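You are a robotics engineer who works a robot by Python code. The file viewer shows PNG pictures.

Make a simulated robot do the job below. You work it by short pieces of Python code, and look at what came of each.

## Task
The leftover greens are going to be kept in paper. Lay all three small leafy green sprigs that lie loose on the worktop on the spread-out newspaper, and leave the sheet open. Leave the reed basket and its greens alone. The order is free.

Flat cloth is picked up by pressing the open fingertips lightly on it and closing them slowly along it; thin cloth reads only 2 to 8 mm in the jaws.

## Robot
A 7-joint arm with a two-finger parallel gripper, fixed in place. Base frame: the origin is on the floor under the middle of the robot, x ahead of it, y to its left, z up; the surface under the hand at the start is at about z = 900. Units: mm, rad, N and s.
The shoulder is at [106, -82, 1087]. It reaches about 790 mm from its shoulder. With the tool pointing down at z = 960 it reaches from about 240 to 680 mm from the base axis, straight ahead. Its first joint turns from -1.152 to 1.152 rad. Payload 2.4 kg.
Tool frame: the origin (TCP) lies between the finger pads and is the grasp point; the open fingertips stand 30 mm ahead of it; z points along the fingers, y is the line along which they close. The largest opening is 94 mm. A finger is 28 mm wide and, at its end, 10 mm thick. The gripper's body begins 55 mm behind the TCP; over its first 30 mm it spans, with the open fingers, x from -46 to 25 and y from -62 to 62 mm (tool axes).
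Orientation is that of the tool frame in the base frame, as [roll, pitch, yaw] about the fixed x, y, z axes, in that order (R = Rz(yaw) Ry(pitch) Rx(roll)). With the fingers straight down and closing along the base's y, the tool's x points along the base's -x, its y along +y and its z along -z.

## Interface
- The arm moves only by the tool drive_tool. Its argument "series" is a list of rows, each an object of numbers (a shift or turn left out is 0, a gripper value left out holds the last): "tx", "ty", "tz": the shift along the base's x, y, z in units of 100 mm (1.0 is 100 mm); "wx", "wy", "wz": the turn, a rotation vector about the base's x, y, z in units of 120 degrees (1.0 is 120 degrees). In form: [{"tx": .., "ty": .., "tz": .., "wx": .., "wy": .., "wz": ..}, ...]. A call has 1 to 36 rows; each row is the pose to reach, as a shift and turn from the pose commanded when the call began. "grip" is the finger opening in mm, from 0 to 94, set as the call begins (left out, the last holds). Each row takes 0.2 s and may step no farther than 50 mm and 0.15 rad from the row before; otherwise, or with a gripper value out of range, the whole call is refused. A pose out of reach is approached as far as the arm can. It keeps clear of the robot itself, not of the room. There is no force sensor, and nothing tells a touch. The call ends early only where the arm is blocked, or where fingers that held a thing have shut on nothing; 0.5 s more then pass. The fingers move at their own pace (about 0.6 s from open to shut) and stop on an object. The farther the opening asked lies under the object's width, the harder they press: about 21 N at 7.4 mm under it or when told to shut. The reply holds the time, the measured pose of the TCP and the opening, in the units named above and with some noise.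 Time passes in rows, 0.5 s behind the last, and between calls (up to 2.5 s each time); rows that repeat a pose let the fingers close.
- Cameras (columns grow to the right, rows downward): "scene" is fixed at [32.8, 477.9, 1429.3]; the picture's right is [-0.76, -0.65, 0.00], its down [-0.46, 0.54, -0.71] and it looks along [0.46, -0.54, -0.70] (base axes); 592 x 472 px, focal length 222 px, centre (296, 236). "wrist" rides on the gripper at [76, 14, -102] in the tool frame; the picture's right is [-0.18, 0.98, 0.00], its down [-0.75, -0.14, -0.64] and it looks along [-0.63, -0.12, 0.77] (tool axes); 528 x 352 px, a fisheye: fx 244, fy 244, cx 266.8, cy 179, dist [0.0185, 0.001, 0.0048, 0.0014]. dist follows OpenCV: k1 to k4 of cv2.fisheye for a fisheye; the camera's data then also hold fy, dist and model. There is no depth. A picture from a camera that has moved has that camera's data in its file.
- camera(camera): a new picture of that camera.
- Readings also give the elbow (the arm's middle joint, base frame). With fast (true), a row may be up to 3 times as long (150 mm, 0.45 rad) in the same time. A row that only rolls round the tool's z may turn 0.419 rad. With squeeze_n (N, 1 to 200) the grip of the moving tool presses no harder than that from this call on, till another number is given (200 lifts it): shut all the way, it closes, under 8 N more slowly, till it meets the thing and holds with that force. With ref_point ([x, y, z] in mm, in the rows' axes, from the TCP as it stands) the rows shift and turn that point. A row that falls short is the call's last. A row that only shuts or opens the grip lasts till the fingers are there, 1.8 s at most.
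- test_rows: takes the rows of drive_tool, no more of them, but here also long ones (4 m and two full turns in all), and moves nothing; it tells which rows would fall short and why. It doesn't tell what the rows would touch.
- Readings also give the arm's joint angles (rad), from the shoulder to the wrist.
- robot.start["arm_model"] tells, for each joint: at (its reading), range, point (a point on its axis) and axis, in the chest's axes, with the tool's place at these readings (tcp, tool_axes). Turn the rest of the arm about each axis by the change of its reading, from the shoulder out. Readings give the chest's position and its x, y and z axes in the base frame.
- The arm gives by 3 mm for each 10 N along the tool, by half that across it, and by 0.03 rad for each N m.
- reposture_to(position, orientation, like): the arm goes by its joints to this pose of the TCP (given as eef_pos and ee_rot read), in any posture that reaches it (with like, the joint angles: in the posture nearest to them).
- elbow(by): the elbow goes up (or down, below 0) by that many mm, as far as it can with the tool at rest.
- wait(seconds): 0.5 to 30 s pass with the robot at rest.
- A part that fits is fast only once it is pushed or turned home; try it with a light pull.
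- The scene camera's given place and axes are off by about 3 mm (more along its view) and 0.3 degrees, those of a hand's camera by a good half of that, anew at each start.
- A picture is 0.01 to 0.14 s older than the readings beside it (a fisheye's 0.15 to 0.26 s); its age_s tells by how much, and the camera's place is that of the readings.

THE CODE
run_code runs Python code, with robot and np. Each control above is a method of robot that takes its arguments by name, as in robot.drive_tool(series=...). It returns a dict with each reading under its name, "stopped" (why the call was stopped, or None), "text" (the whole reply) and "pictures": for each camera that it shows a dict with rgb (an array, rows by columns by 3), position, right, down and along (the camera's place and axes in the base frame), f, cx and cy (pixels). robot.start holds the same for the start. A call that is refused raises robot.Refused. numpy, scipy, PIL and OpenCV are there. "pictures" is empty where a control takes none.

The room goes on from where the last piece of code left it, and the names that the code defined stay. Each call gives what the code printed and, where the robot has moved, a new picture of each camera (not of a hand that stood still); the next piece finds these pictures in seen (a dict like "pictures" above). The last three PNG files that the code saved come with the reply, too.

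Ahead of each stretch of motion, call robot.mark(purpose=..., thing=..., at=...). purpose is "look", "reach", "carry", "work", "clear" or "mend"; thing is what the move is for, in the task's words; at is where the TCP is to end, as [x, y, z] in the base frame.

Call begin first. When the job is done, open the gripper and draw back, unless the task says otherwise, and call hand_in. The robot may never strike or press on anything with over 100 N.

Request:
begin()

```text
The code runs in /workdir/runs/start0.
time_s: 0.0
eef_pos: [428.1, -44.3, 1145.6]
ee_rot: [-3.141, 0.001, -3.141]
finger_gap: 94.1
joint angles: [0.658, -0.775, 0.12, 1.78, 0.0, 1.243, 0.119]
elbow: [168.2, -77.1, 1408.3]
chest position: [0.5, -0.2, 1120.0]
chest axes: [[1.0, 0.0, 0.0], [0.0, 1.0, 0.0], [0.0, 0.0, 1.0]]
at 0 s; pictures: scene, wrist
```

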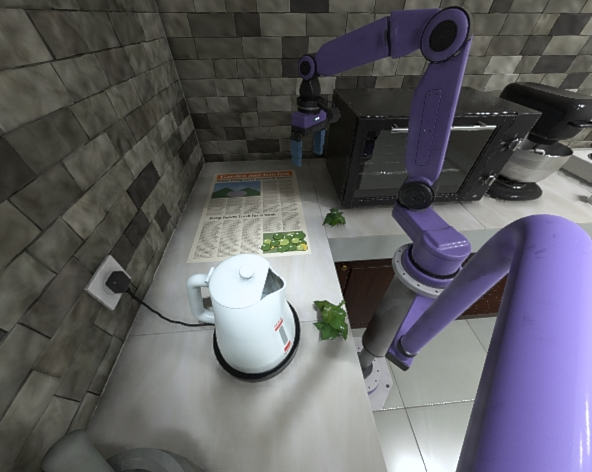

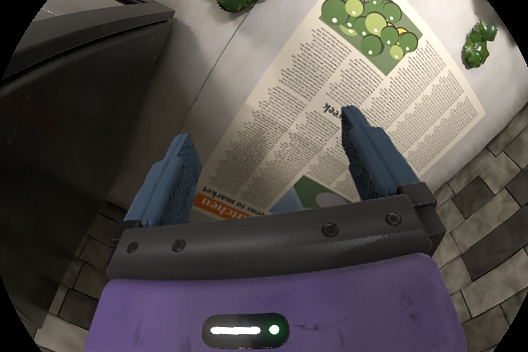

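```python
from PIL import Image
import cv2
s=robot.start
print({k:v for k,v in s.items() if k!='pictures'})
for k,p in s['pictures'].items():
    print(k,{a:b for a,b in p.items() if a!='rgb'})
    im=Image.fromarray(p['rgb']); im.resize((im.width*3,im.height*3),Image.LANCZOS).save(k+'.png')
```

```text
{'stopped': None, 'text': 'time_s: 0.0\neef_pos: [428.1, -44.3, 1145.6]\nee_rot: [-3.141, 0.001, -3.141]\nfinger_gap: 94.1\njoint angles: [0.658, -0.775, 0.12, 1.78, 0.0, 1.243, 0.119]\nelbow: [168.2, -77.1, 1408.3]\nchest position: [0.5, -0.2, 1120.0]\nchest axes: [[1.0, 0.0, 0.0], [0.0, 1.0, 0.0], [0.0, 0.0, 1.0]]', 'time_s': 0.0, 'eef_pos': [428.1, -44.3, 1145.6], 'ee_rot': [-3.141, 0.001, -3.141], 'finger_gap': 94.1, 'joint angles': [0.658, -0.775, 0.12, 1.78, 0.0, 1.243, 0.119], 'elbow': [168.2, -77.1, 1408.3], 'chest position': [0.5, -0.2, 1120.0], 'chest axes': [[1.0, 0.0, 0.0], [0.0, 1.0, 0.0], [0.0, 0.0, 1.0]], 'arm_model': {'at': [0.65729, -0.77528, 0.11956, 1.77936, -0.00017, 1.24267, 0.11781], 'range': [[-1.11701, 1.11701], [-2.25147, 2.25147], [-1.46608, 2.05949], [0.03491, 2.56563], [-2.86234, 2.86234], [-2.00713, 2.00713], [-3.00197, 3.00197]], 'point': [[0.0, 0.0, -113.0], [106.1, -81.9, -33.0], [106.1, -81.9, 0.0], [166.7, -74.7, 286.0], [256.1, -64.1, 283.3], [427.9, -43.8, 224.4], [427.9, -43.8, 161.4]], 'axis': [[0.0, 0.0, -1.0], [0.0, 0.0, -1.0], [-0.1176, 0.9931, 0.0], [-0.1176, 0.9931, 0.0], [0.9401, 0.1114, -0.3223], [-0.1177, 0.9931, -0.0001], [0.0, -0.0001, -1.0]], 'slides': [False, False, False, False, False, False, False], 'tcp': [427.9, -43.8, 26.4], 'tool_axes': [[-1.0, -0.0001, 0.0], [-0.0001, 1.0, -0.0001], [0.0, -0.0001, -1.0]]}}
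scene {'position': array([  32.8,  477.9, 1429.3]), 'right': array([-0.7617, -0.6479,  0.    ]), 'down': array([-0.4564,  0.5366, -0.7098]), 'along': array([ 0.4599, -0.5406, -0.7044]), 'f': 221.6, 'cx': 296.0, 'cy': 236.0, 'age_s': 0.04}
wrist {'position': array([ 351. ,  -29.7, 1246.9]), 'right': array([ 1.828e-01,  9.831e-01, -6.000e-04]), 'down': array([ 0.7543, -0.1398,  0.6414]), 'along': array([ 0.6305, -0.1177, -0.7672]), 'f': 244.0, 'cx': 266.8, 'cy': 179.0, 'fy': 244.0, 'dist': array([0.0185, 0.001 , 0.0048, 0.0014]), 'model': 'fisheye', 'age_s': 0.254}
at 0 s; pictures: scene.png, wrist.png
```

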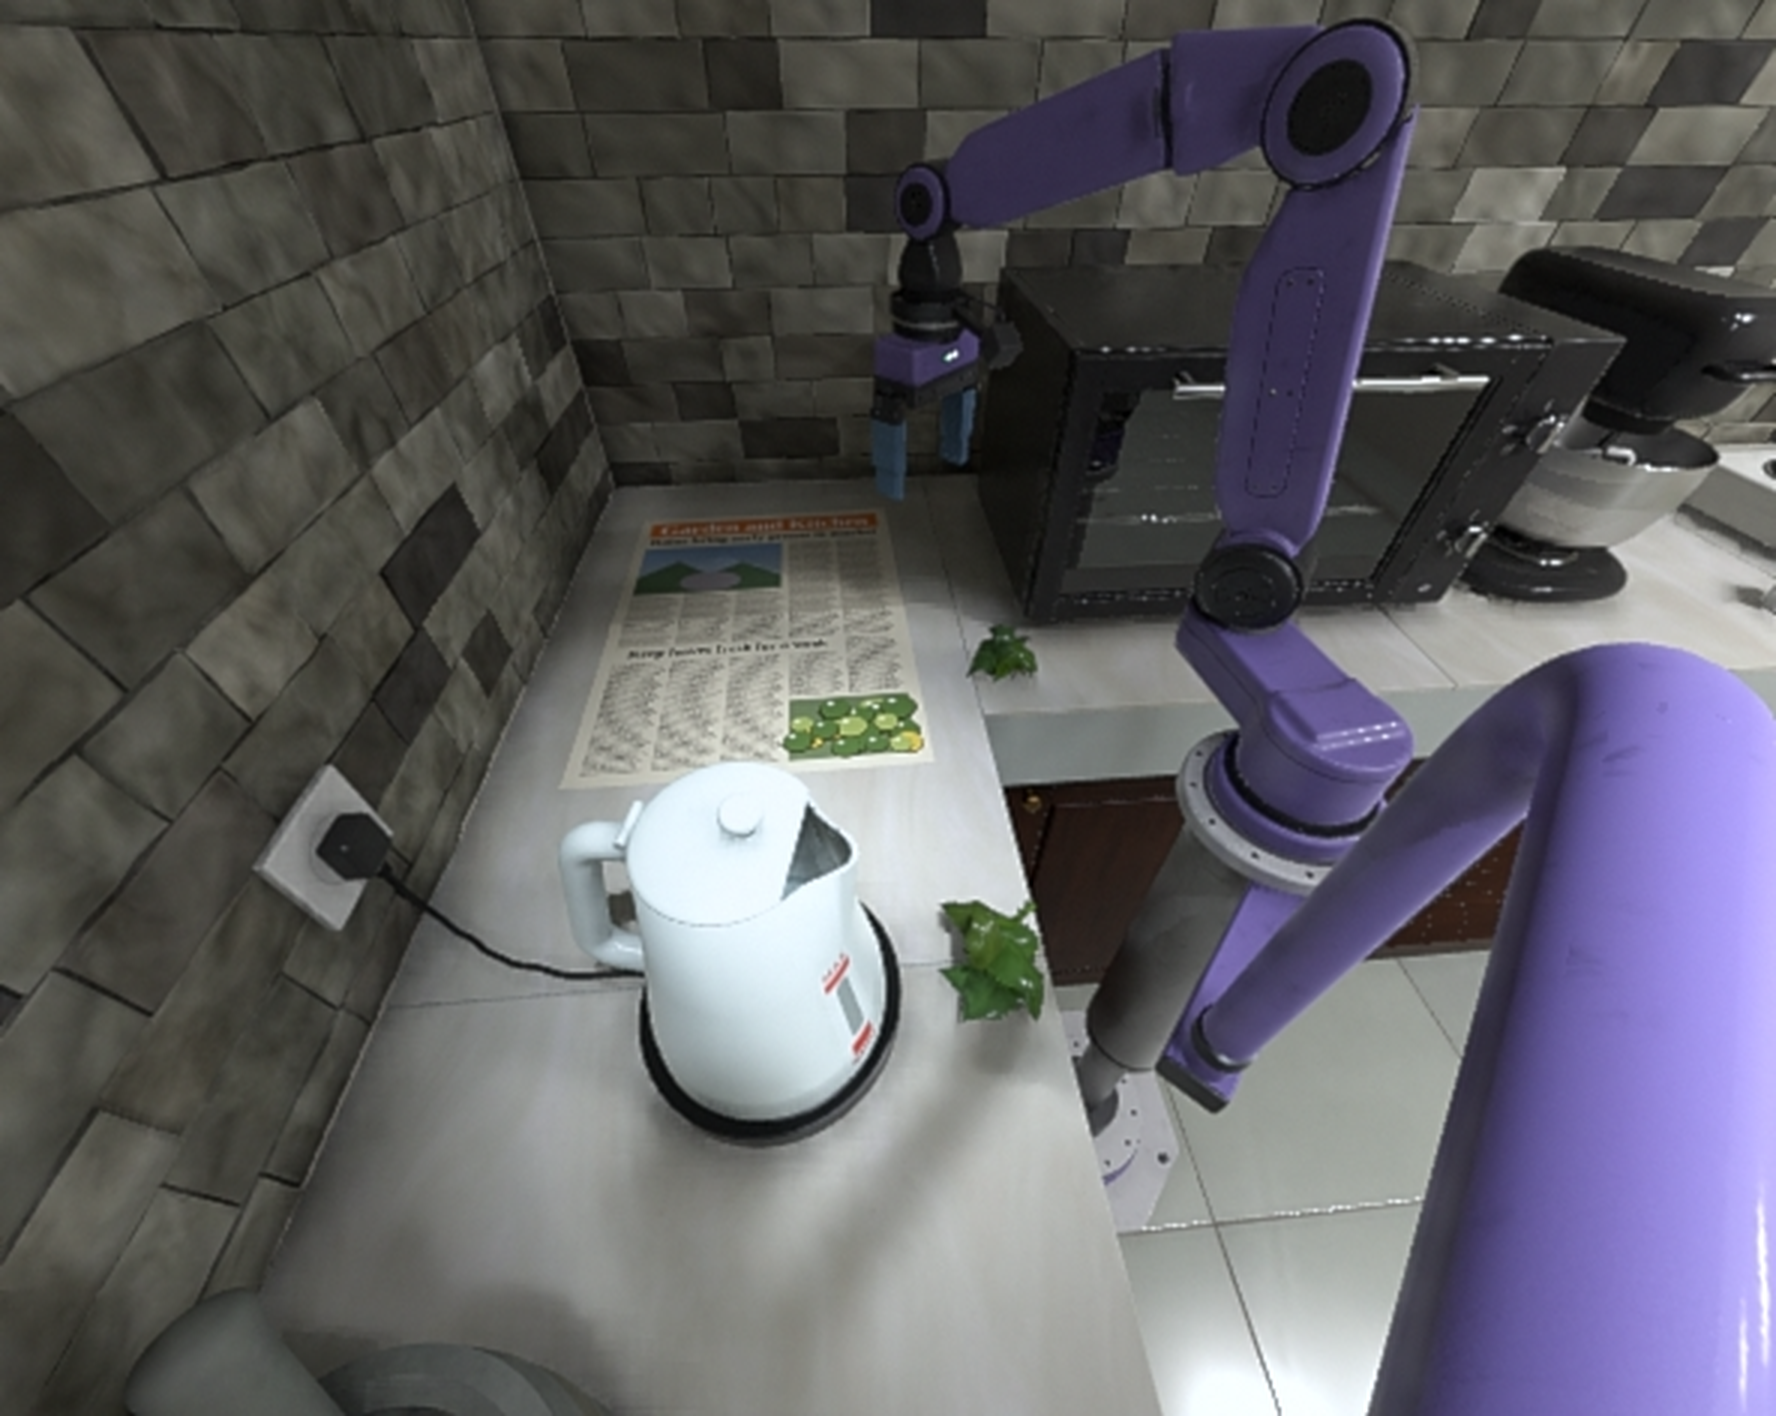

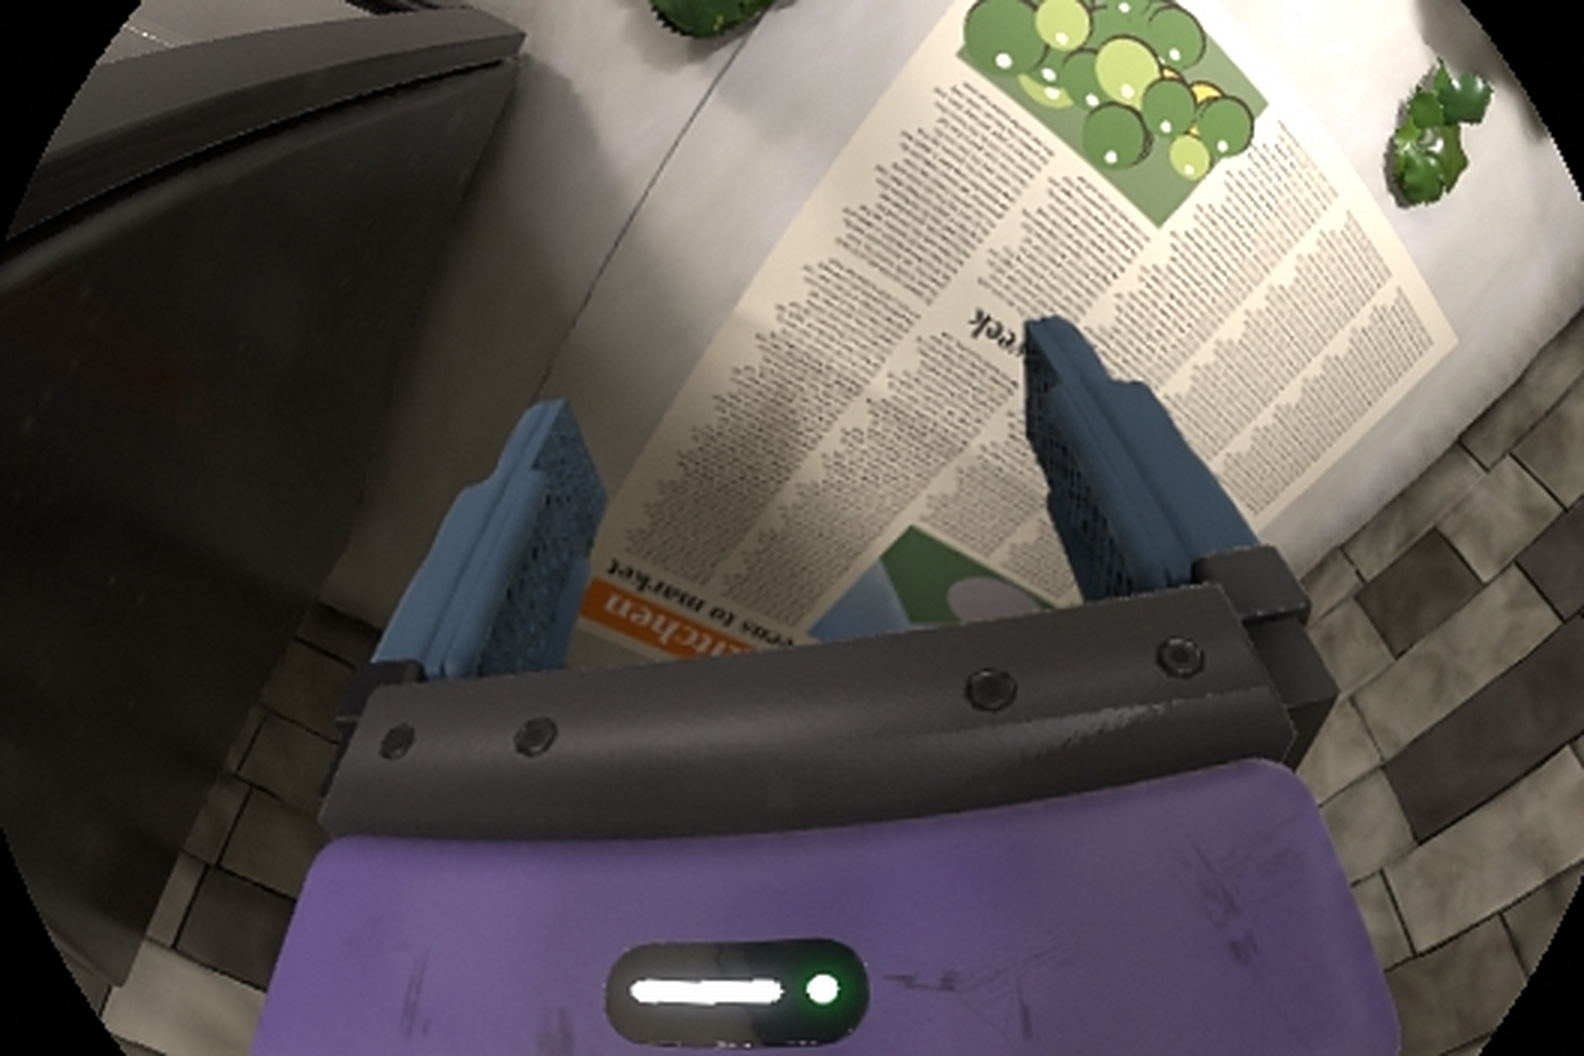

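```python
from PIL import ImageDraw
def ray(p,u,v):
    if p.get('model')=='fisheye':
        K=np.array([[p['f'],0,p['cx']],[0,p['fy'],p['cy']],[0,0,1.]])
        x,y=cv2.fisheye.undistortPoints(np.array([[[u,v]]],float),K,np.array(p['dist'],float))[0,0]
    else:
        x=(u-p['cx'])/p['f']; y=(v-p['cy'])/p['f']
    d=x*np.array(p['right'])+y*np.array(p['down'])+np.array(p['along'])
    return d/np.linalg.norm(d)
def hit(p,u,v,z=900):
    d=ray(p,u,v); o=np.array(p['position']); return o+d*(z-o[2])/d[2]
def proj(p,P):
    P=np.asarray(P,float)-np.array(p['position'])
    x=P@np.array(p['right']); y=P@np.array(p['down']); z=P@np.array(p['along'])
    if p.get('model')=='fisheye':
        r=np.hypot(x,y)+1e-9; th=np.arctan2(r,z); k=p['dist']
        td=th*(1+k[0]*th**2+k[1]*th**4+k[2]*th**6+k[3]*th**8)
        return np.stack([p['cx']+p['f']*td*x/r,p['cy']+p['fy']*td*y/r],-1)
    z=np.where(z>1,z,1e-3)
    return np.stack([p['cx']+p['f']*x/z,p['cy']+p['f']*y/z],-1)
def ortho(p,x0,x1,y0,y1,z=900,sc=1.0,grid=100,fn=None):
    # up = +x, left = +y
    H=int((x1-x0)*sc);W=int((y1-y0)*sc)
    X,Y=np.meshgrid(x1-np.arange(H)/sc,y1-np.arange(W)/sc,indexing='ij')
    uv=proj(p,np.stack([X,Y,np.full_like(X,z)],-1)).astype(np.float32)
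    im=Image.fromarray(cv2.remap(p['rgb'],uv[...,0],uv[...,1],cv2.INTER_CUBIC))
    d=ImageDraw.Draw(im,'RGBA')
    for x in range(int(np.ceil(x0/grid)*grid),int(x1)+1,grid):
        d.line([(0,(x1-x)*sc),(W,(x1-x)*sc)],fill=(255,0,0,90)); d.text((2,(x1-x)*sc),f'x{x}',fill=(255,0,0))
    for y in range(int(np.ceil(y0/grid)*grid),int(y1)+1,grid):
        d.line([((y1-y)*sc,0),((y1-y)*sc,H)],fill=(0,0,255,90)); d.text(((y1-y)*sc+2,2),f'y{y}',fill=(0,160,255))
    if fn: im.save(fn)
    return im
def tri(obs):
    A=np.zeros((3,3));b=np.zeros(3)
    for p,u,v in obs:
        d=ray(p,u,v);M=np.eye(3)-np.outer(d,d);A+=M;b+=M@np.array(p['position'])
    P=np.linalg.solve(A,b)
    return P.round(1),[np.round(proj(p,P)-[u,v],1) for p,u,v in obs]
S0=s['pictures']['scene'];W0=s['pictures']['wrist']
ortho(S0,-100,900,-500,700,sc=1.2,fn='o1.png');ortho(W0,-100,900,-500,700,sc=1.2,fn='o2.png')
print(tri([(S0,560/3,788/3),(W0,1459/3,343/3)]))
print(tri([(S0,790/3,699/3),(W0,1160/3,226/3)]))
print(tri([(S0,910/3,694/3),(W0,957/3,55/3)]))
print(hit(S0,334,218,910),hit(S0,331,319,910),hit(W0,478,47,910))
```

```text
(array([551.8, 373.4, 902.1]), [array([0.4, 0.3]), array([0.3, 0.7])])
(array([469.3, 134.1, 901.6]), [array([0.6, 0.3]), array([0.7, 1.4])])
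(array([375.4,  36.2, 898. ]), [array([-0.1, -0. ]), array([-0.1, -0.2])])
[326.96326929 -80.37801623 910.        ] [123.06562679 241.36050305 910.        ] [416.97371542 304.58056643 910.        ]
at 0 s; pictures: o1.png, o2.png
```

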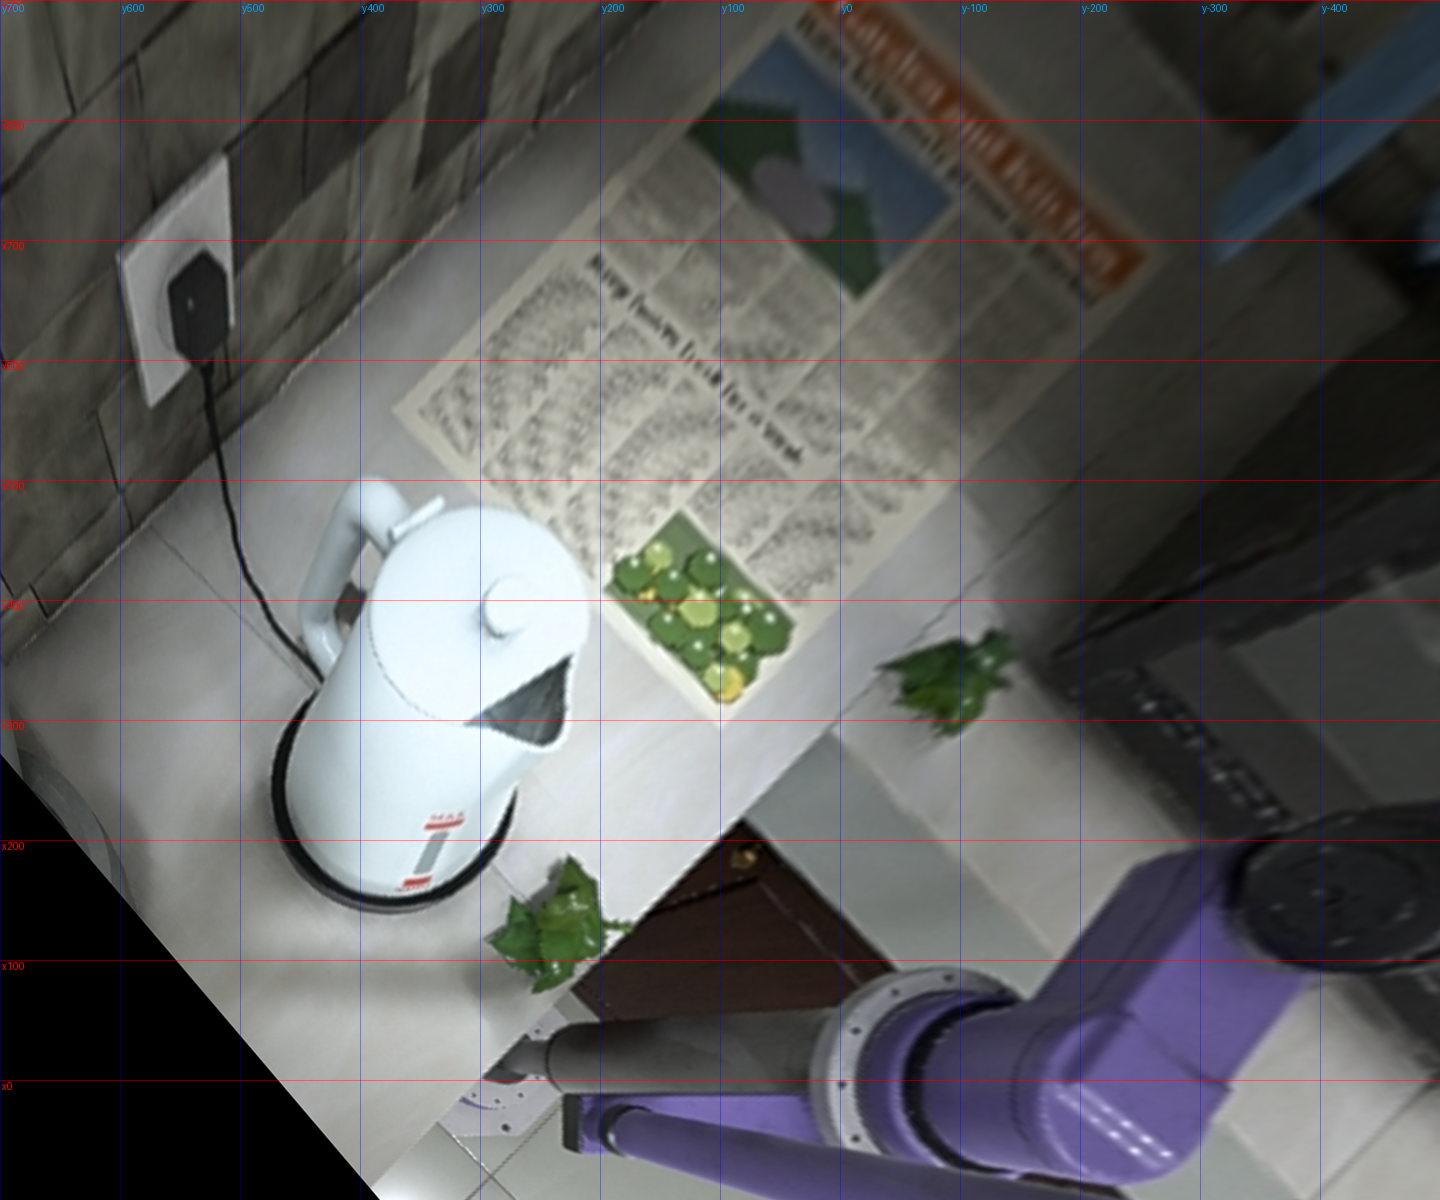

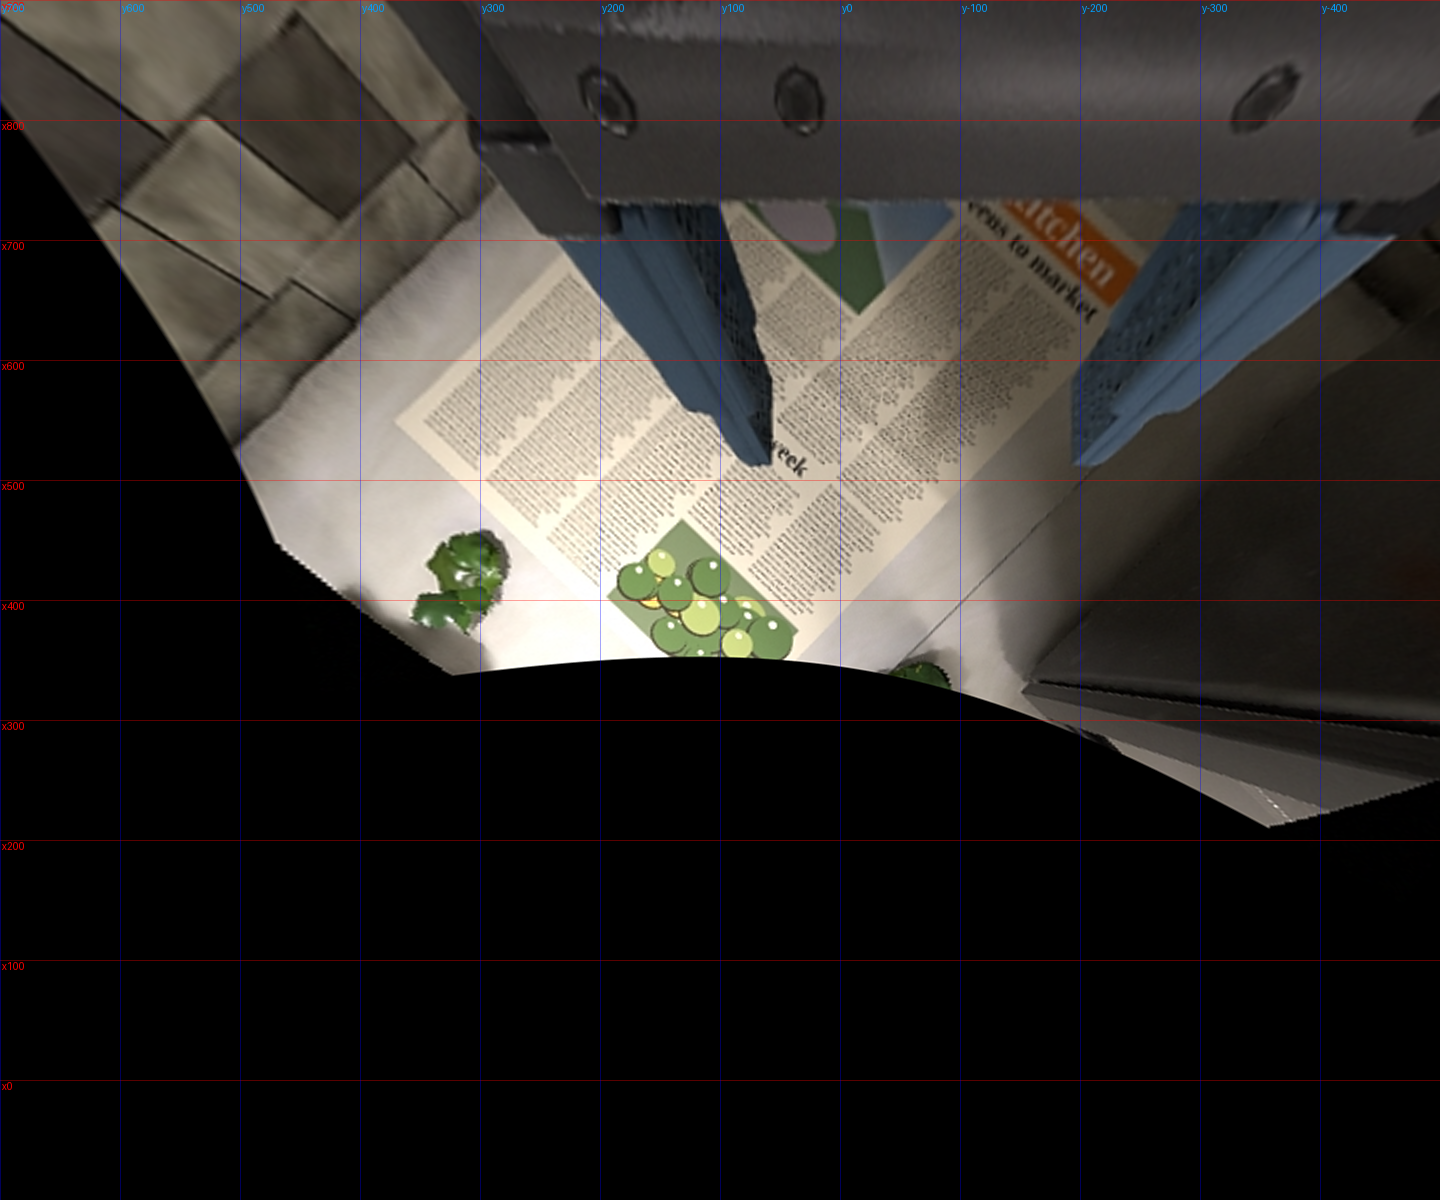

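```python
def avg(cam,n=6):
    ps=[robot.camera(camera=cam)['pictures'][cam] for _ in range(n)]
    p=dict(ps[-1]); p['rgb']=np.mean([q['rgb'] for q in ps],0).round().astype(np.uint8); return p
S1=avg('scene');W1=avg('wrist')
def crop(p,u0,v0,u1,v1,k,fn,gam=1.0):
    a=(255*(p['rgb']/255.)**gam).astype(np.uint8)
    Image.fromarray(a).crop((u0,v0,u1,v1)).resize(((u1-u0)*k,(v1-v0)*k),Image.BICUBIC).save(fn)
crop(S1,300,70,420,240,8,'a.png',0.6)
crop(S1,170,240,370,390,8,'b.png',0.9)
crop(W1,430,0,528,90,12,'c.png',0.8)
```

```text
at 0 s; pictures: a.png, b.png, c.png
```

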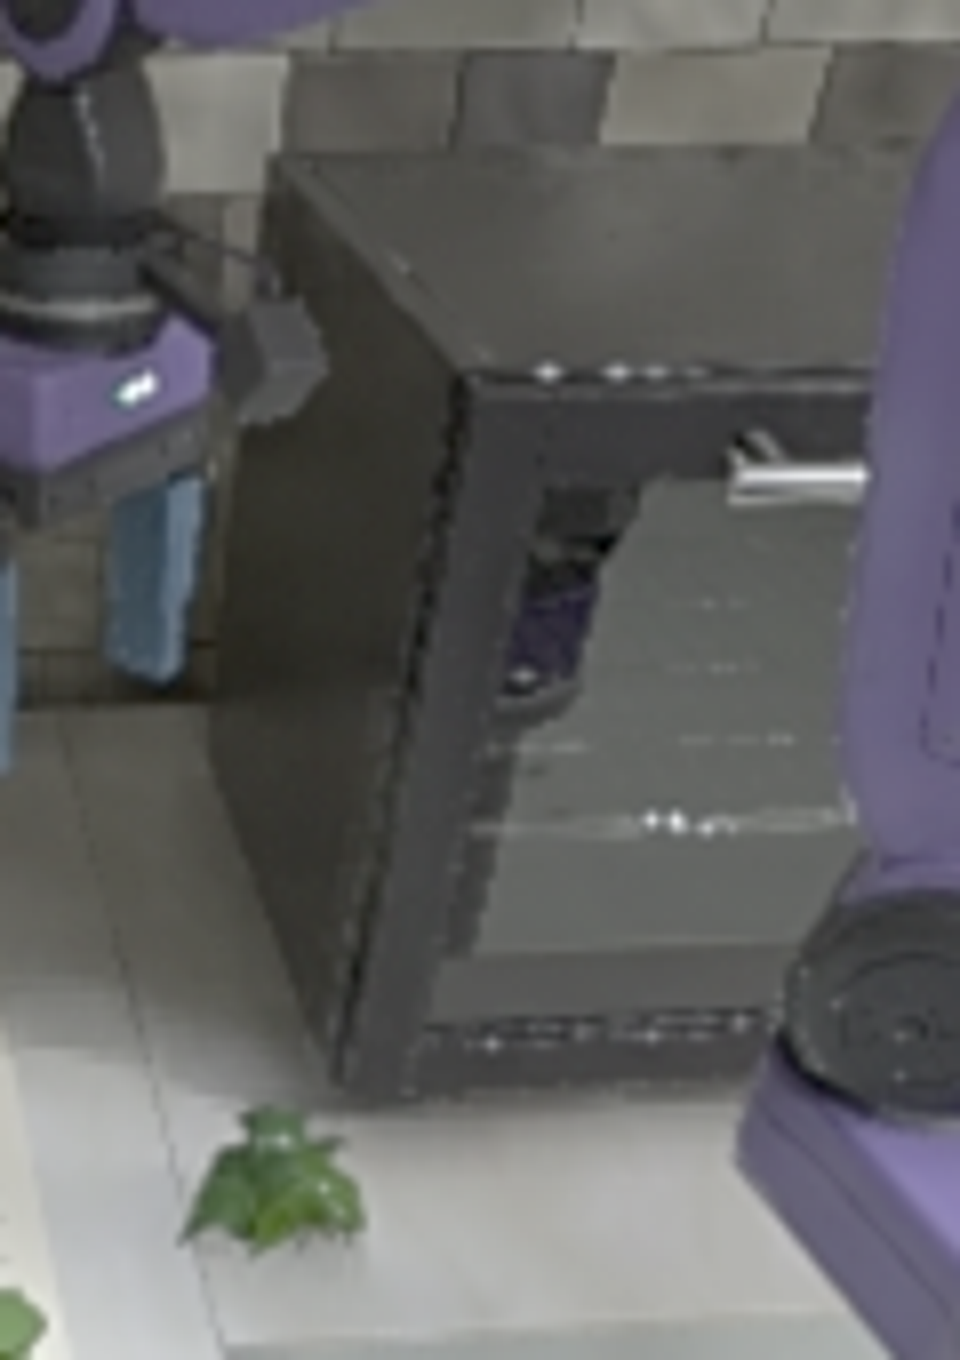

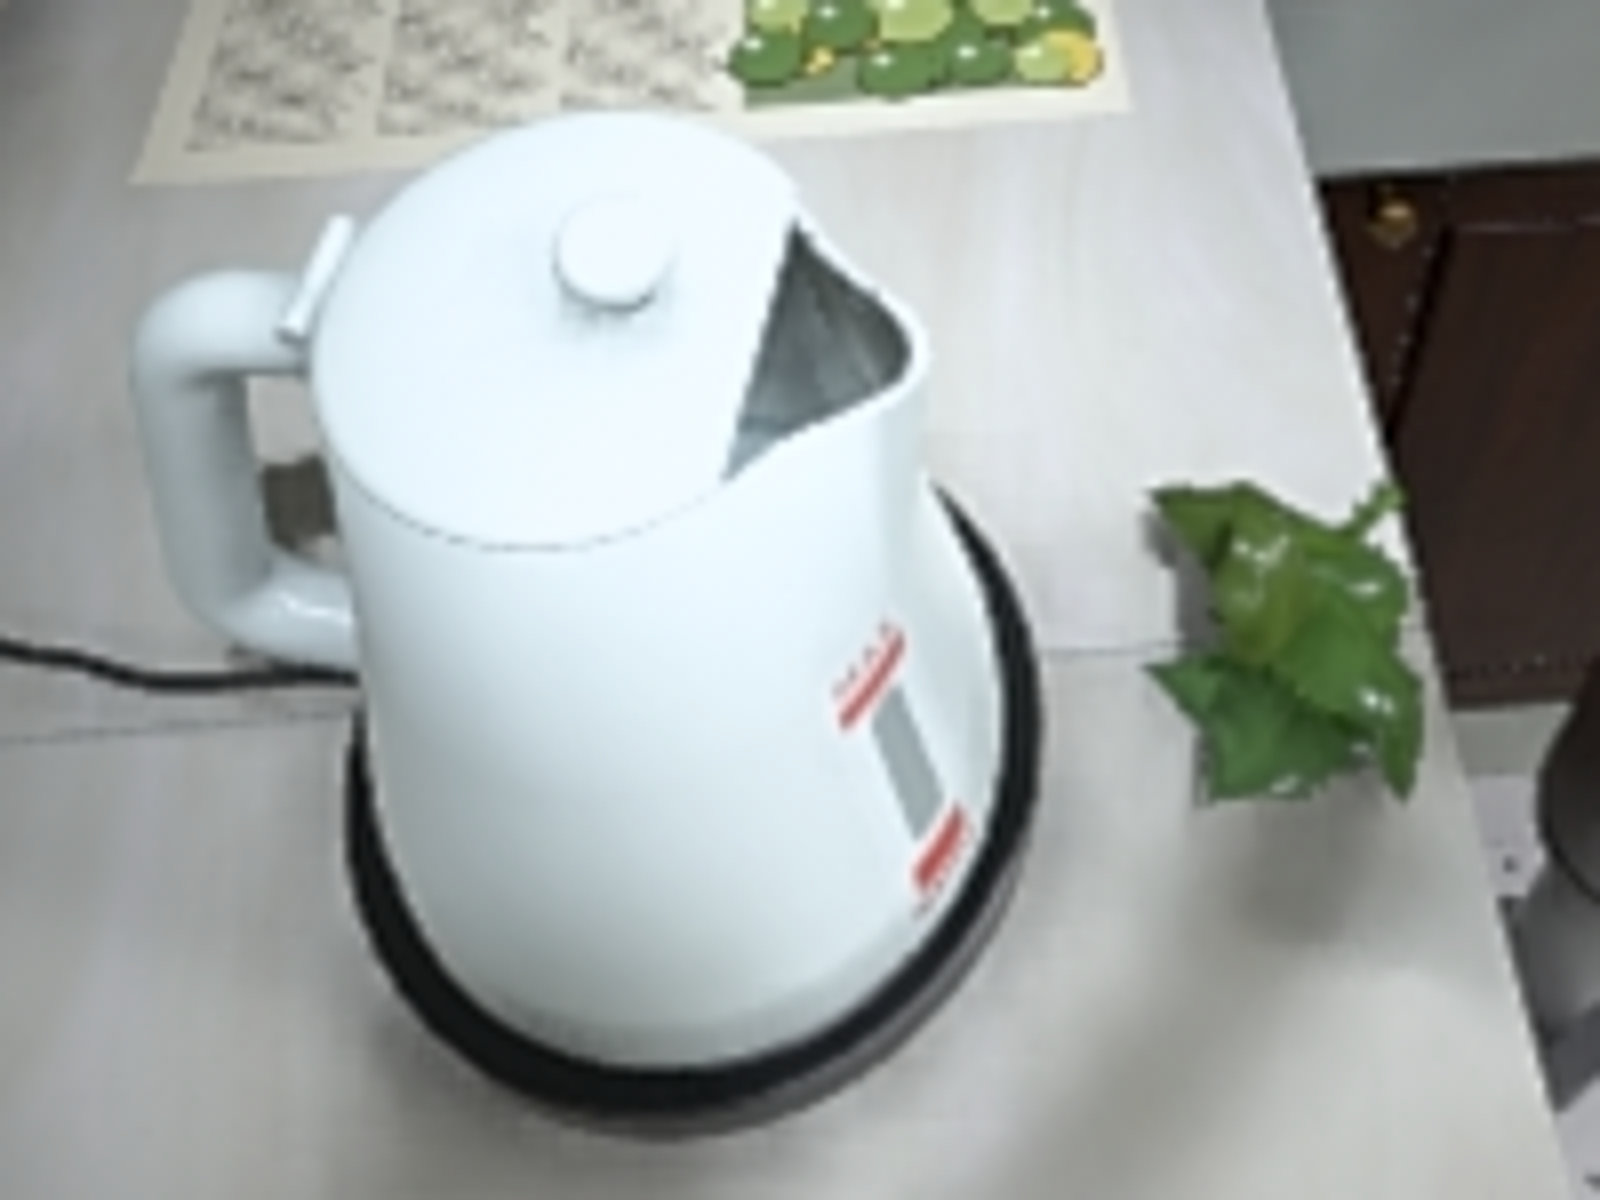

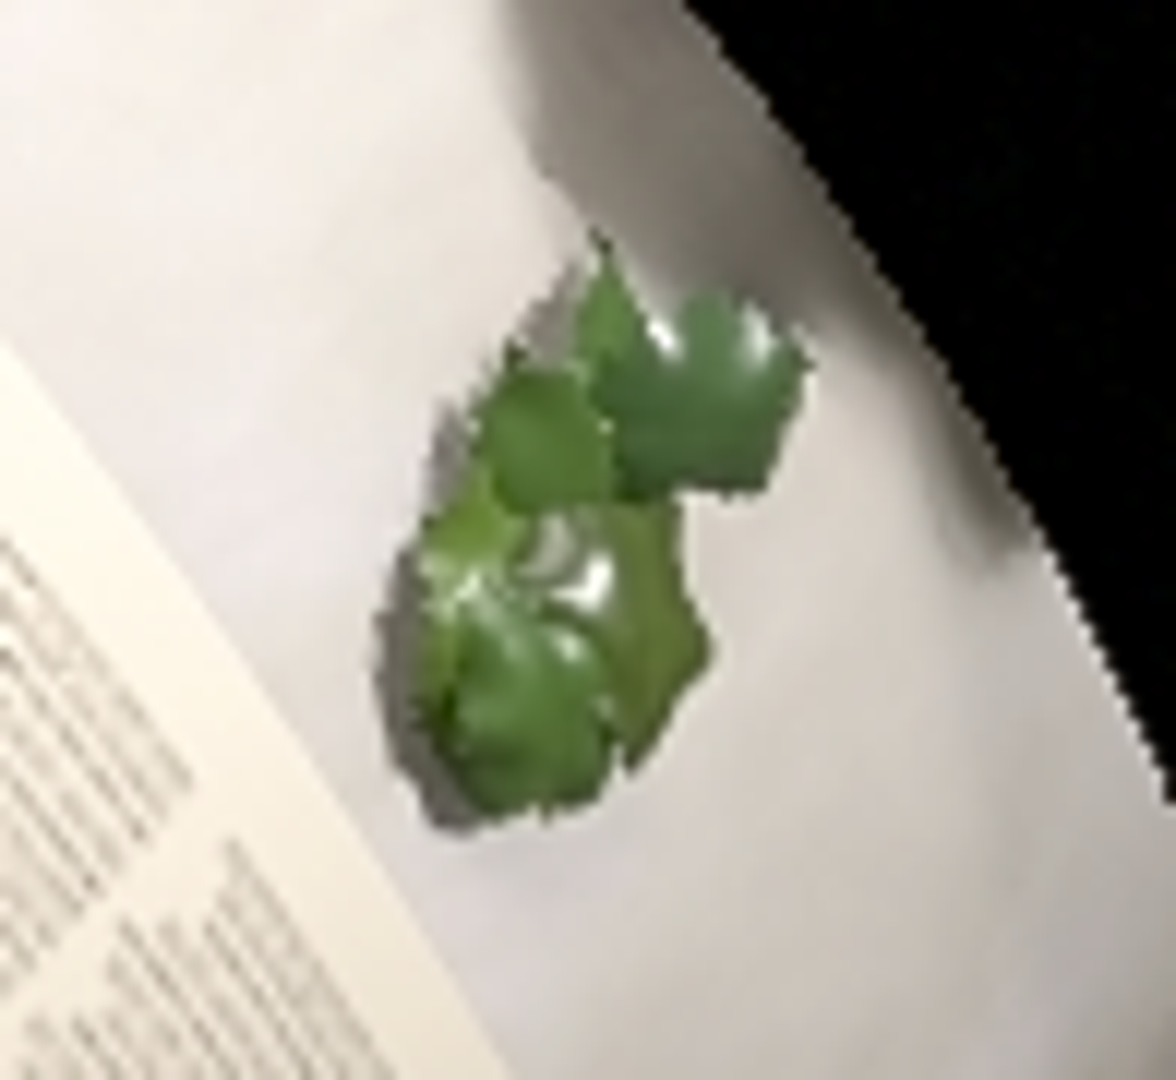

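```python
from scipy.optimize import least_squares
from scipy.spatial.transform import Rotation as Rot
def circ(P):
    P=np.array(P)[:,:2]; r=least_squares(lambda c:np.linalg.norm(P-c[:2],axis=1)-c[2],[*P.mean(0),80]); return r.x.round(1),r.fun.round(1)
B=lambda u,v:(170+u/8-.5,240+v/8-.5)
A=lambda u,v:(300+u/8-.5,70+v/8-.5)
for z in (910,915,920):
    print(z,circ([hit(S1,*B(*q),z) for q in [(352,740),(347,830),(400,975),(500,1075),(650,1112),(800,1075),(950,950),(1025,780),(1030,620),(940,485)]]))
for z in (1060,1080,1100,1120,1140):
    print(z,circ([hit(S1,*B(*q),z) for q in [(312,370),(345,480),(520,548),(700,495),(790,195),(640,110),(480,135),(370,215)]])[0], 'knob',hit(S1,*B(612,250),z).round(),'spout',hit(S1,*B(928,355),z).round(),'handle',hit(S1,*B(135,320),z).round())
print('oven corner bottom',tri([(S1,*A(345,1095)),(W1,526/3,40/3)]))
for z in (1150,1180,1200,1220,1240):
    print(z,hit(S1,*A(470,378),z).round(),hit(S1,*A(275,155),z).round(),'handle',hit(S1,*A(730,485),z-40).round())
for nm,q in dict(stem=(1390,490),stem2=(1345,535),tip1=(1148,492),tip2=(1148,668),tip3=(1210,800),tip4=(1405,800),c=(1300,640),edge1=(1315,180),edge2=(1555,1110)).items():
    print(nm,hit(S1,*B(*q),900).round(),hit(S1,*B(*q),920).round())
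```

```text
910 (array([242.8, 373.1,  99.8]), array([-0.4, -0.2, -0.9,  0.9,  1.3,  0.5, -1. , -2.1,  1.6,  0.4]))
915 (array([240.8, 374.1,  98.8]), array([-0.4, -0.2, -0.9,  0.9,  1.2,  0.5, -1. , -2.1,  1.5,  0.4]))
920 (array([238.7, 375.1,  97.9]), array([-0.4, -0.2, -0.9,  0.9,  1.2,  0.5, -1. , -2.1,  1.5,  0.4]))
1060 [281.2 355.4  63.8] knob [ 286.  337. 1060.] spout [ 204.  308. 1060.] handle [ 360.  428. 1060.]
1080 [267.7 362.   60.3] knob [ 273.  345. 1080.] spout [ 195.  317. 1080.] handle [ 342.  430. 1080.]
1100 [254.3 368.6  56.9] knob [ 259.  353. 1100.] spout [ 185.  327. 1100.] handle [ 324.  433. 1100.]
1120 [240.8 375.3  53.4] knob [ 245.  360. 1120.] spout [ 176.  336. 1120.] handle [ 307.  436. 1120.]
1140 [227.4 381.9  50. ] knob [ 231.  368. 1140.] spout [ 167.  345. 1140.] handle [ 289.  439. 1140.]
oven corner bottom (array([ 329.8, -141.1,  926.1]), [array([ 0.3, -0.1]), array([0.7, 0.5])])
1150 [ 459. -398. 1150.] [ 791. -729. 1150.] handle [ 341. -461. 1110.]
1180 [ 413. -304. 1180.] [ 709. -599. 1180.] handle [ 312. -373. 1140.]
1200 [ 382. -241. 1200.] [ 655. -513. 1200.] handle [ 293. -314. 1160.]
1220 [ 352. -179. 1220.] [ 601. -427. 1220.] handle [ 273. -255. 1180.]
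1240 [ 321. -116. 1240.] [ 547. -340. 1240.] handle [ 254. -196. 1200.]
stem [128. 175. 900.] [124. 186. 920.]
stem2 [131. 198. 900.] [127. 208. 920.]
tip1 [188. 227. 900.] [182. 236. 920.]
tip2 [152. 273. 900.] [148. 281. 920.]
tip3 [115. 293. 900.] [112. 300. 920.]
tip4 [ 73. 256. 900.] [ 71. 265. 920.]
c [122. 236. 900.] [119. 245. 920.]
edge1 [218.  83. 900.] [211.  97. 920.]
edge2 [  3. 298. 900.] [  4. 305. 920.]
at 0 s; pictures: none, as the robot has not moved
```

```python
ortho(S1,230,430,-180,20,z=915,sc=4,grid=20,fn='a.png')
ortho(S1,20,220,140,340,z=915,sc=4,grid=20,fn='b.png')
ortho(W1,320,520,200,400,z=915,sc=4,grid=20,fn='c.png')
am=s['arm_model']
def fk(q):
    R=np.eye(3);t=np.zeros(3);pts=[]
    for i in range(7):
        p=np.array(am['point'][i]);a=np.array(am['axis'][i]);a=a/np.linalg.norm(a)
        pts.append(R@p+t+[0,0,1120])
        Ri=Rot.from_rotvec(a*(q[i]-am['at'][i])).as_matrix()
        t=R@(p-Ri@p)+t;R=R@Ri
    return R@np.array(am['tcp'])+t+[0,0,1120],R@np.array(am['tool_axes']).T,np.array(pts)
print(fk(s['joint angles']))
for z in (800,850,900,950): print('mast foot',z,hit(S1,1222/3,1045/3,z).round())
for z in (1200,1250,1300,1350): print('mast top',z,hit(S1,1590/3,700/3,z).round())
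```

```text
(array([ 427.65715531,  -44.18792525, 1146.08928377]), array([[-9.99996719e-01,  2.13473334e-03, -1.41925728e-03],
       [ 2.13488393e-03,  9.99997726e-01, -1.04607602e-04],
       [ 1.41902073e-03, -1.07637208e-04, -9.99998992e-01]]), array([[   0.        ,    0.        , 1007.        ],
       [ 106.04182426,  -81.97531035, 1087.        ],
       [ 106.04182426,  -81.97531035, 1120.        ],
       [ 166.77389815,  -74.82063407, 1405.97312078],
       [ 256.18140009,  -64.30949142, 1403.17589406],
       [ 427.9381315 ,  -44.18701291, 1344.0890844 ],
       [ 427.84872487,  -44.18730319, 1281.08914785]]))
mast foot 800 [-58. 127. 800.]
mast foot 850 [-51. 155. 850.]
mast foot 900 [-44. 182. 900.]
mast foot 950 [-37. 210. 950.]
mast top 1200 [ -79.   72. 1200.]
mast top 1250 [ -55.  161. 1250.]
mast top 1300 [ -30.  249. 1300.]
mast top 1350 [  -6.  338. 1350.]
at 0 s; pictures: a.png, b.png, c.png
```

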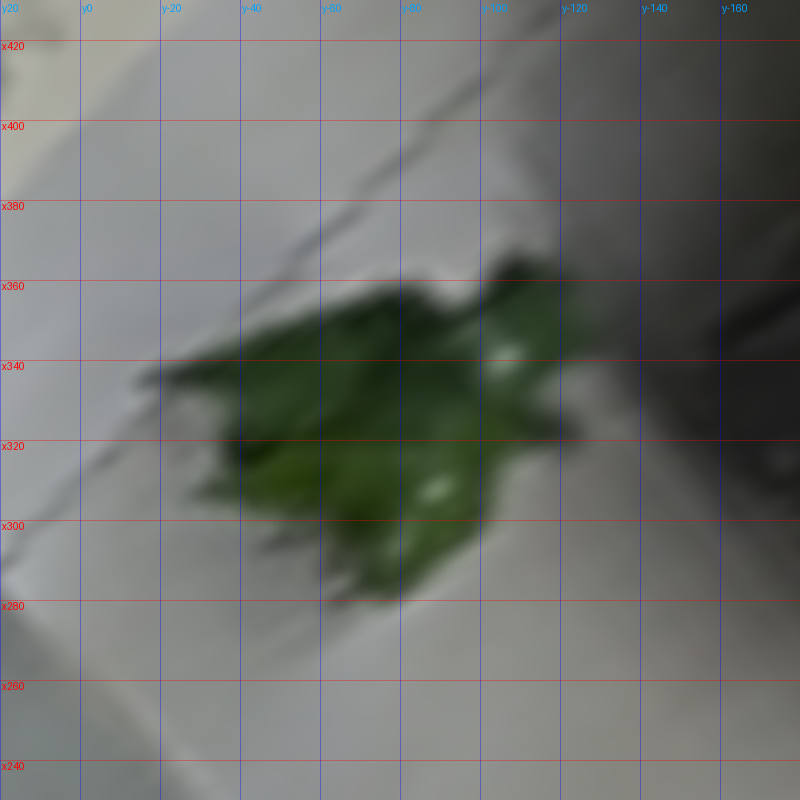

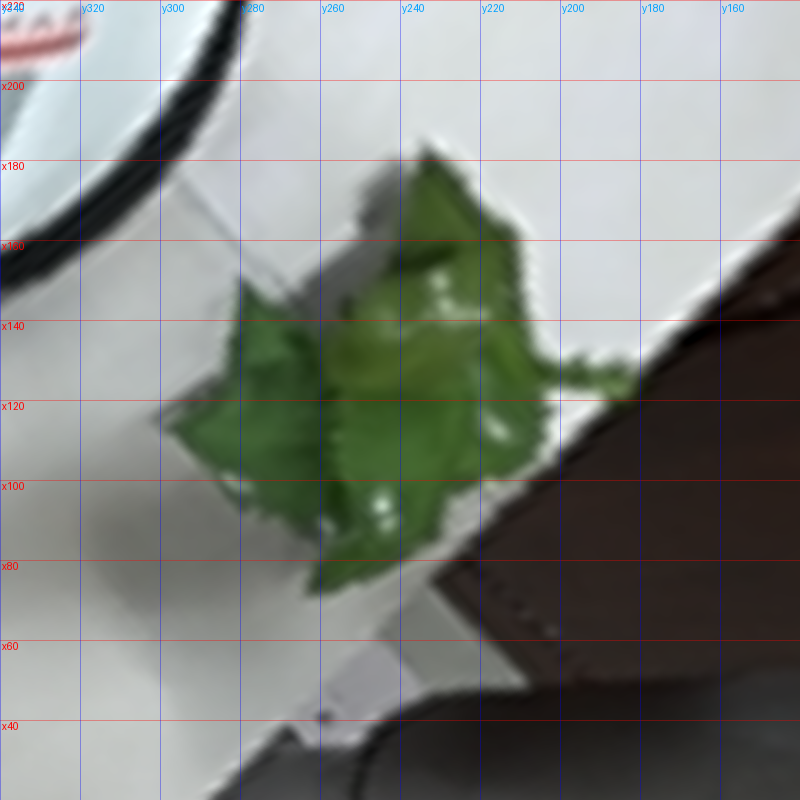

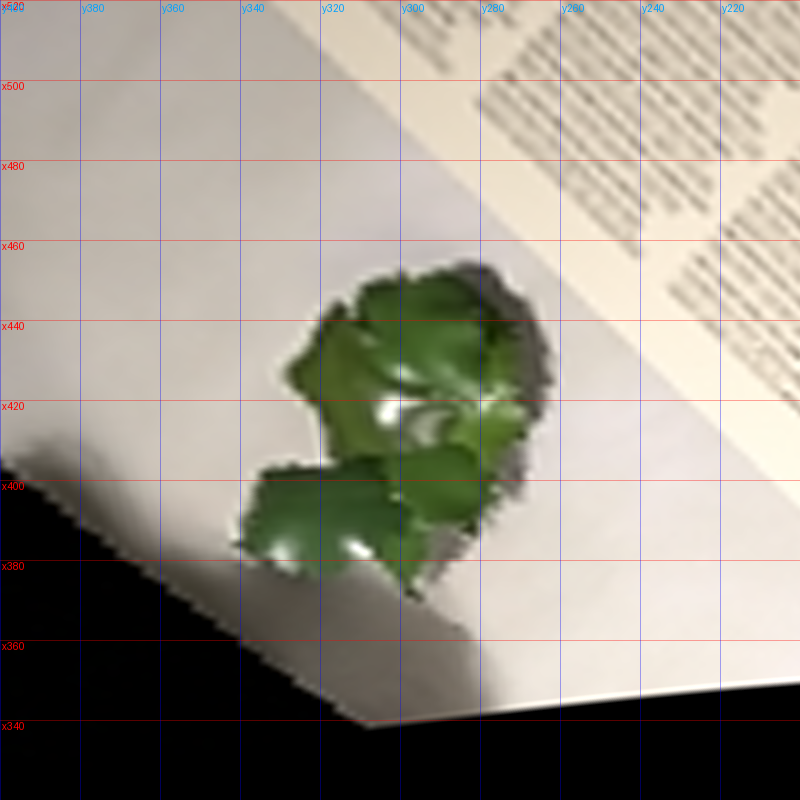

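```python
from scipy.interpolate import PchipInterpolator
R0=np.diag([-1.,1,-1])
def Rof(yaw,lean=(0,0)):
    # yaw in deg from the start pose; lean = rotation vector (deg) about base x,y
    return Rot.from_rotvec(np.radians([lean[0],lean[1],0])).as_matrix()@Rot.from_euler('z',yaw,degrees=True).as_matrix()@R0
cur={'p':np.array([428.,-44.1,1146.]),'R':R0.copy()}
def plan(wps,v=38,w=0.125,nmin=3):
    P=[cur['p']]+[np.array(p,float) for p,_ in wps]
    V=[np.zeros(3)]+[Rot.from_matrix(R@cur['R'].T).as_rotvec() for _,R in wps]
    P=np.array(P);V=np.array(V)
    seg=np.maximum(np.linalg.norm(np.diff(P,axis=0),axis=1)/v,np.linalg.norm(np.diff(V,axis=0),axis=1)/w)
    t=np.r_[0,np.cumsum(seg)]
    f=PchipInterpolator(t,np.c_[P,V])
    tt=np.linspace(0,t[-1],600);X=f(tt)
    L=np.r_[0,np.cumsum(np.maximum(np.linalg.norm(np.diff(X[:,:3],axis=0),axis=1)/v,np.linalg.norm(np.diff(X[:,3:],axis=0),axis=1)/w))]
    n=nmin
    while True:
        k=np.arange(n);sp=np.minimum(1,np.minimum((k+1)/2.5,(n-k)/3.2))
        if sp.sum()>=L[-1]:break
        n+=1
    X=f(np.interp(np.cumsum(sp)/sp.sum()*L[-1],L,tt))
    rows=[dict(zip(['tx','ty','tz','wx','wy','wz'],map(float,np.r_[(x[:3]-cur['p'])/100,x[3:]/np.radians(120)]))) for x in X]
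    return rows
def go(wps,v=38,w=0.125,**kw):
    rows=plan(wps,v,w)
    r=robot.drive_tool(series=rows,**kw)
    cur['p']=np.array(wps[-1][0],float);cur['R']=wps[-1][1]
    print(len(rows),'rows; stopped:',r['stopped']);print(r['text'].split('chest position')[0])
    return r
wp=[([385,-30,1100],Rof(-35)),([328,-48,1015],Rof(-70,(-5,0)))]
print(robot.test_rows(series=plan(wp))['text'])
robot.mark(purpose='reach',thing='leafy green sprig by the oven',at=[328,-48,1015])
r=go(wp,grip=94)
```

```text
every row is in reach
12 rows; stopped: None
time_s: 2.8
eef_pos: [326.5, -46.9, 1014.5]
ee_rot: [-3.115, 0.084, 1.918]
finger_gap: 94.1
joint angles: [0.506, -0.675, 0.01, 2.485, -0.143, 0.661, 1.506]
elbow: [145.8, -60.6, 1413.0]
joints allow a turn about the tool's z of: [1.745, -4.538]
at 3 s; pictures: scene, wrist
```

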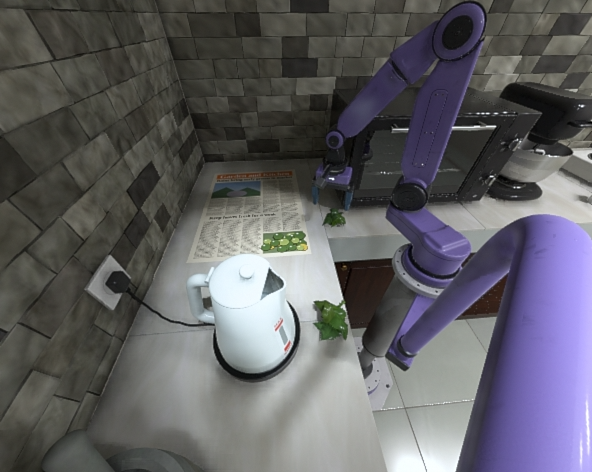

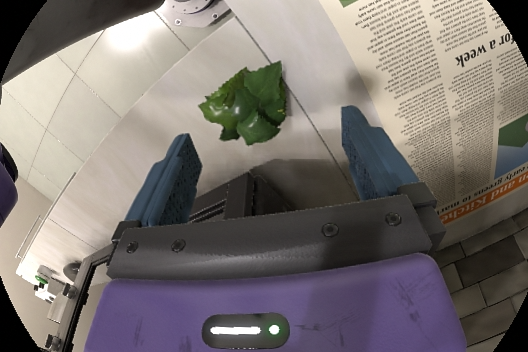

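```python
W2=avg('wrist',4);S2=avg('scene',4)
crop(W2,180,45,310,195,8,'a.png',0.6)
def orthog(p,*a,gam=0.6,**k):
    q=dict(p);q['rgb']=(255*(p['rgb']/255.)**gam).astype(np.uint8);return ortho(q,*a,**k)
orthog(W2,230,430,-180,20,z=915,sc=4,grid=20,fn='b.png')
def gmask(p):
    a=p['rgb'].astype(float);return ((a[...,1]>a[...,2]*1.25+3)&(a[...,1]>a[...,0]*1.08)).astype(np.float32)
def carve(ps,x0,x1,y0,y1,zs=range(900,970,2)):
    X,Y=np.meshgrid(np.arange(x1,x0,-1.),np.arange(y1,y0,-1.),indexing='ij');out=[]
    for z in zs:
        m=np.ones_like(X,bool)
        for p in ps:
            uv=proj(p,np.stack([X,Y,np.full_like(X,z)],-1)).astype(np.float32)
            m&=cv2.remap(gmask(p),uv[...,0],uv[...,1],cv2.INTER_LINEAR)>.5
        out.append(m)
    return X,Y,np.array(out)
print(W2['position'])
print('tip',tri([(S1,*A(182,1243)),(W2,281,61)]))
print('tip',tri([(S1,*A(250,1255)),(W2,246,67)]))
print('oven',tri([(S1,*A(345,1095)),(W1,526/3,40/3),(W2,249,172)]))
crop(S2,315,200,355,235,24,'c.png',0.6)
```

```text
[ 315.1   38.2 1108.8]
tip (array([335. , -20.1, 913.2]), [array([ 0.3, -0. ]), array([ 1.1, -0.6])])
tip (array([307.2, -29.3, 916.1]), [array([ 0., -0.]), array([ 0.1, -0.1])])
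oven (array([ 327.3, -139.7,  925.5]), [array([0.6, 0.5]), array([ 1.4, -1.7]), array([3.9, 3. ])])
at 3 s; pictures: a.png, b.png, c.png
```

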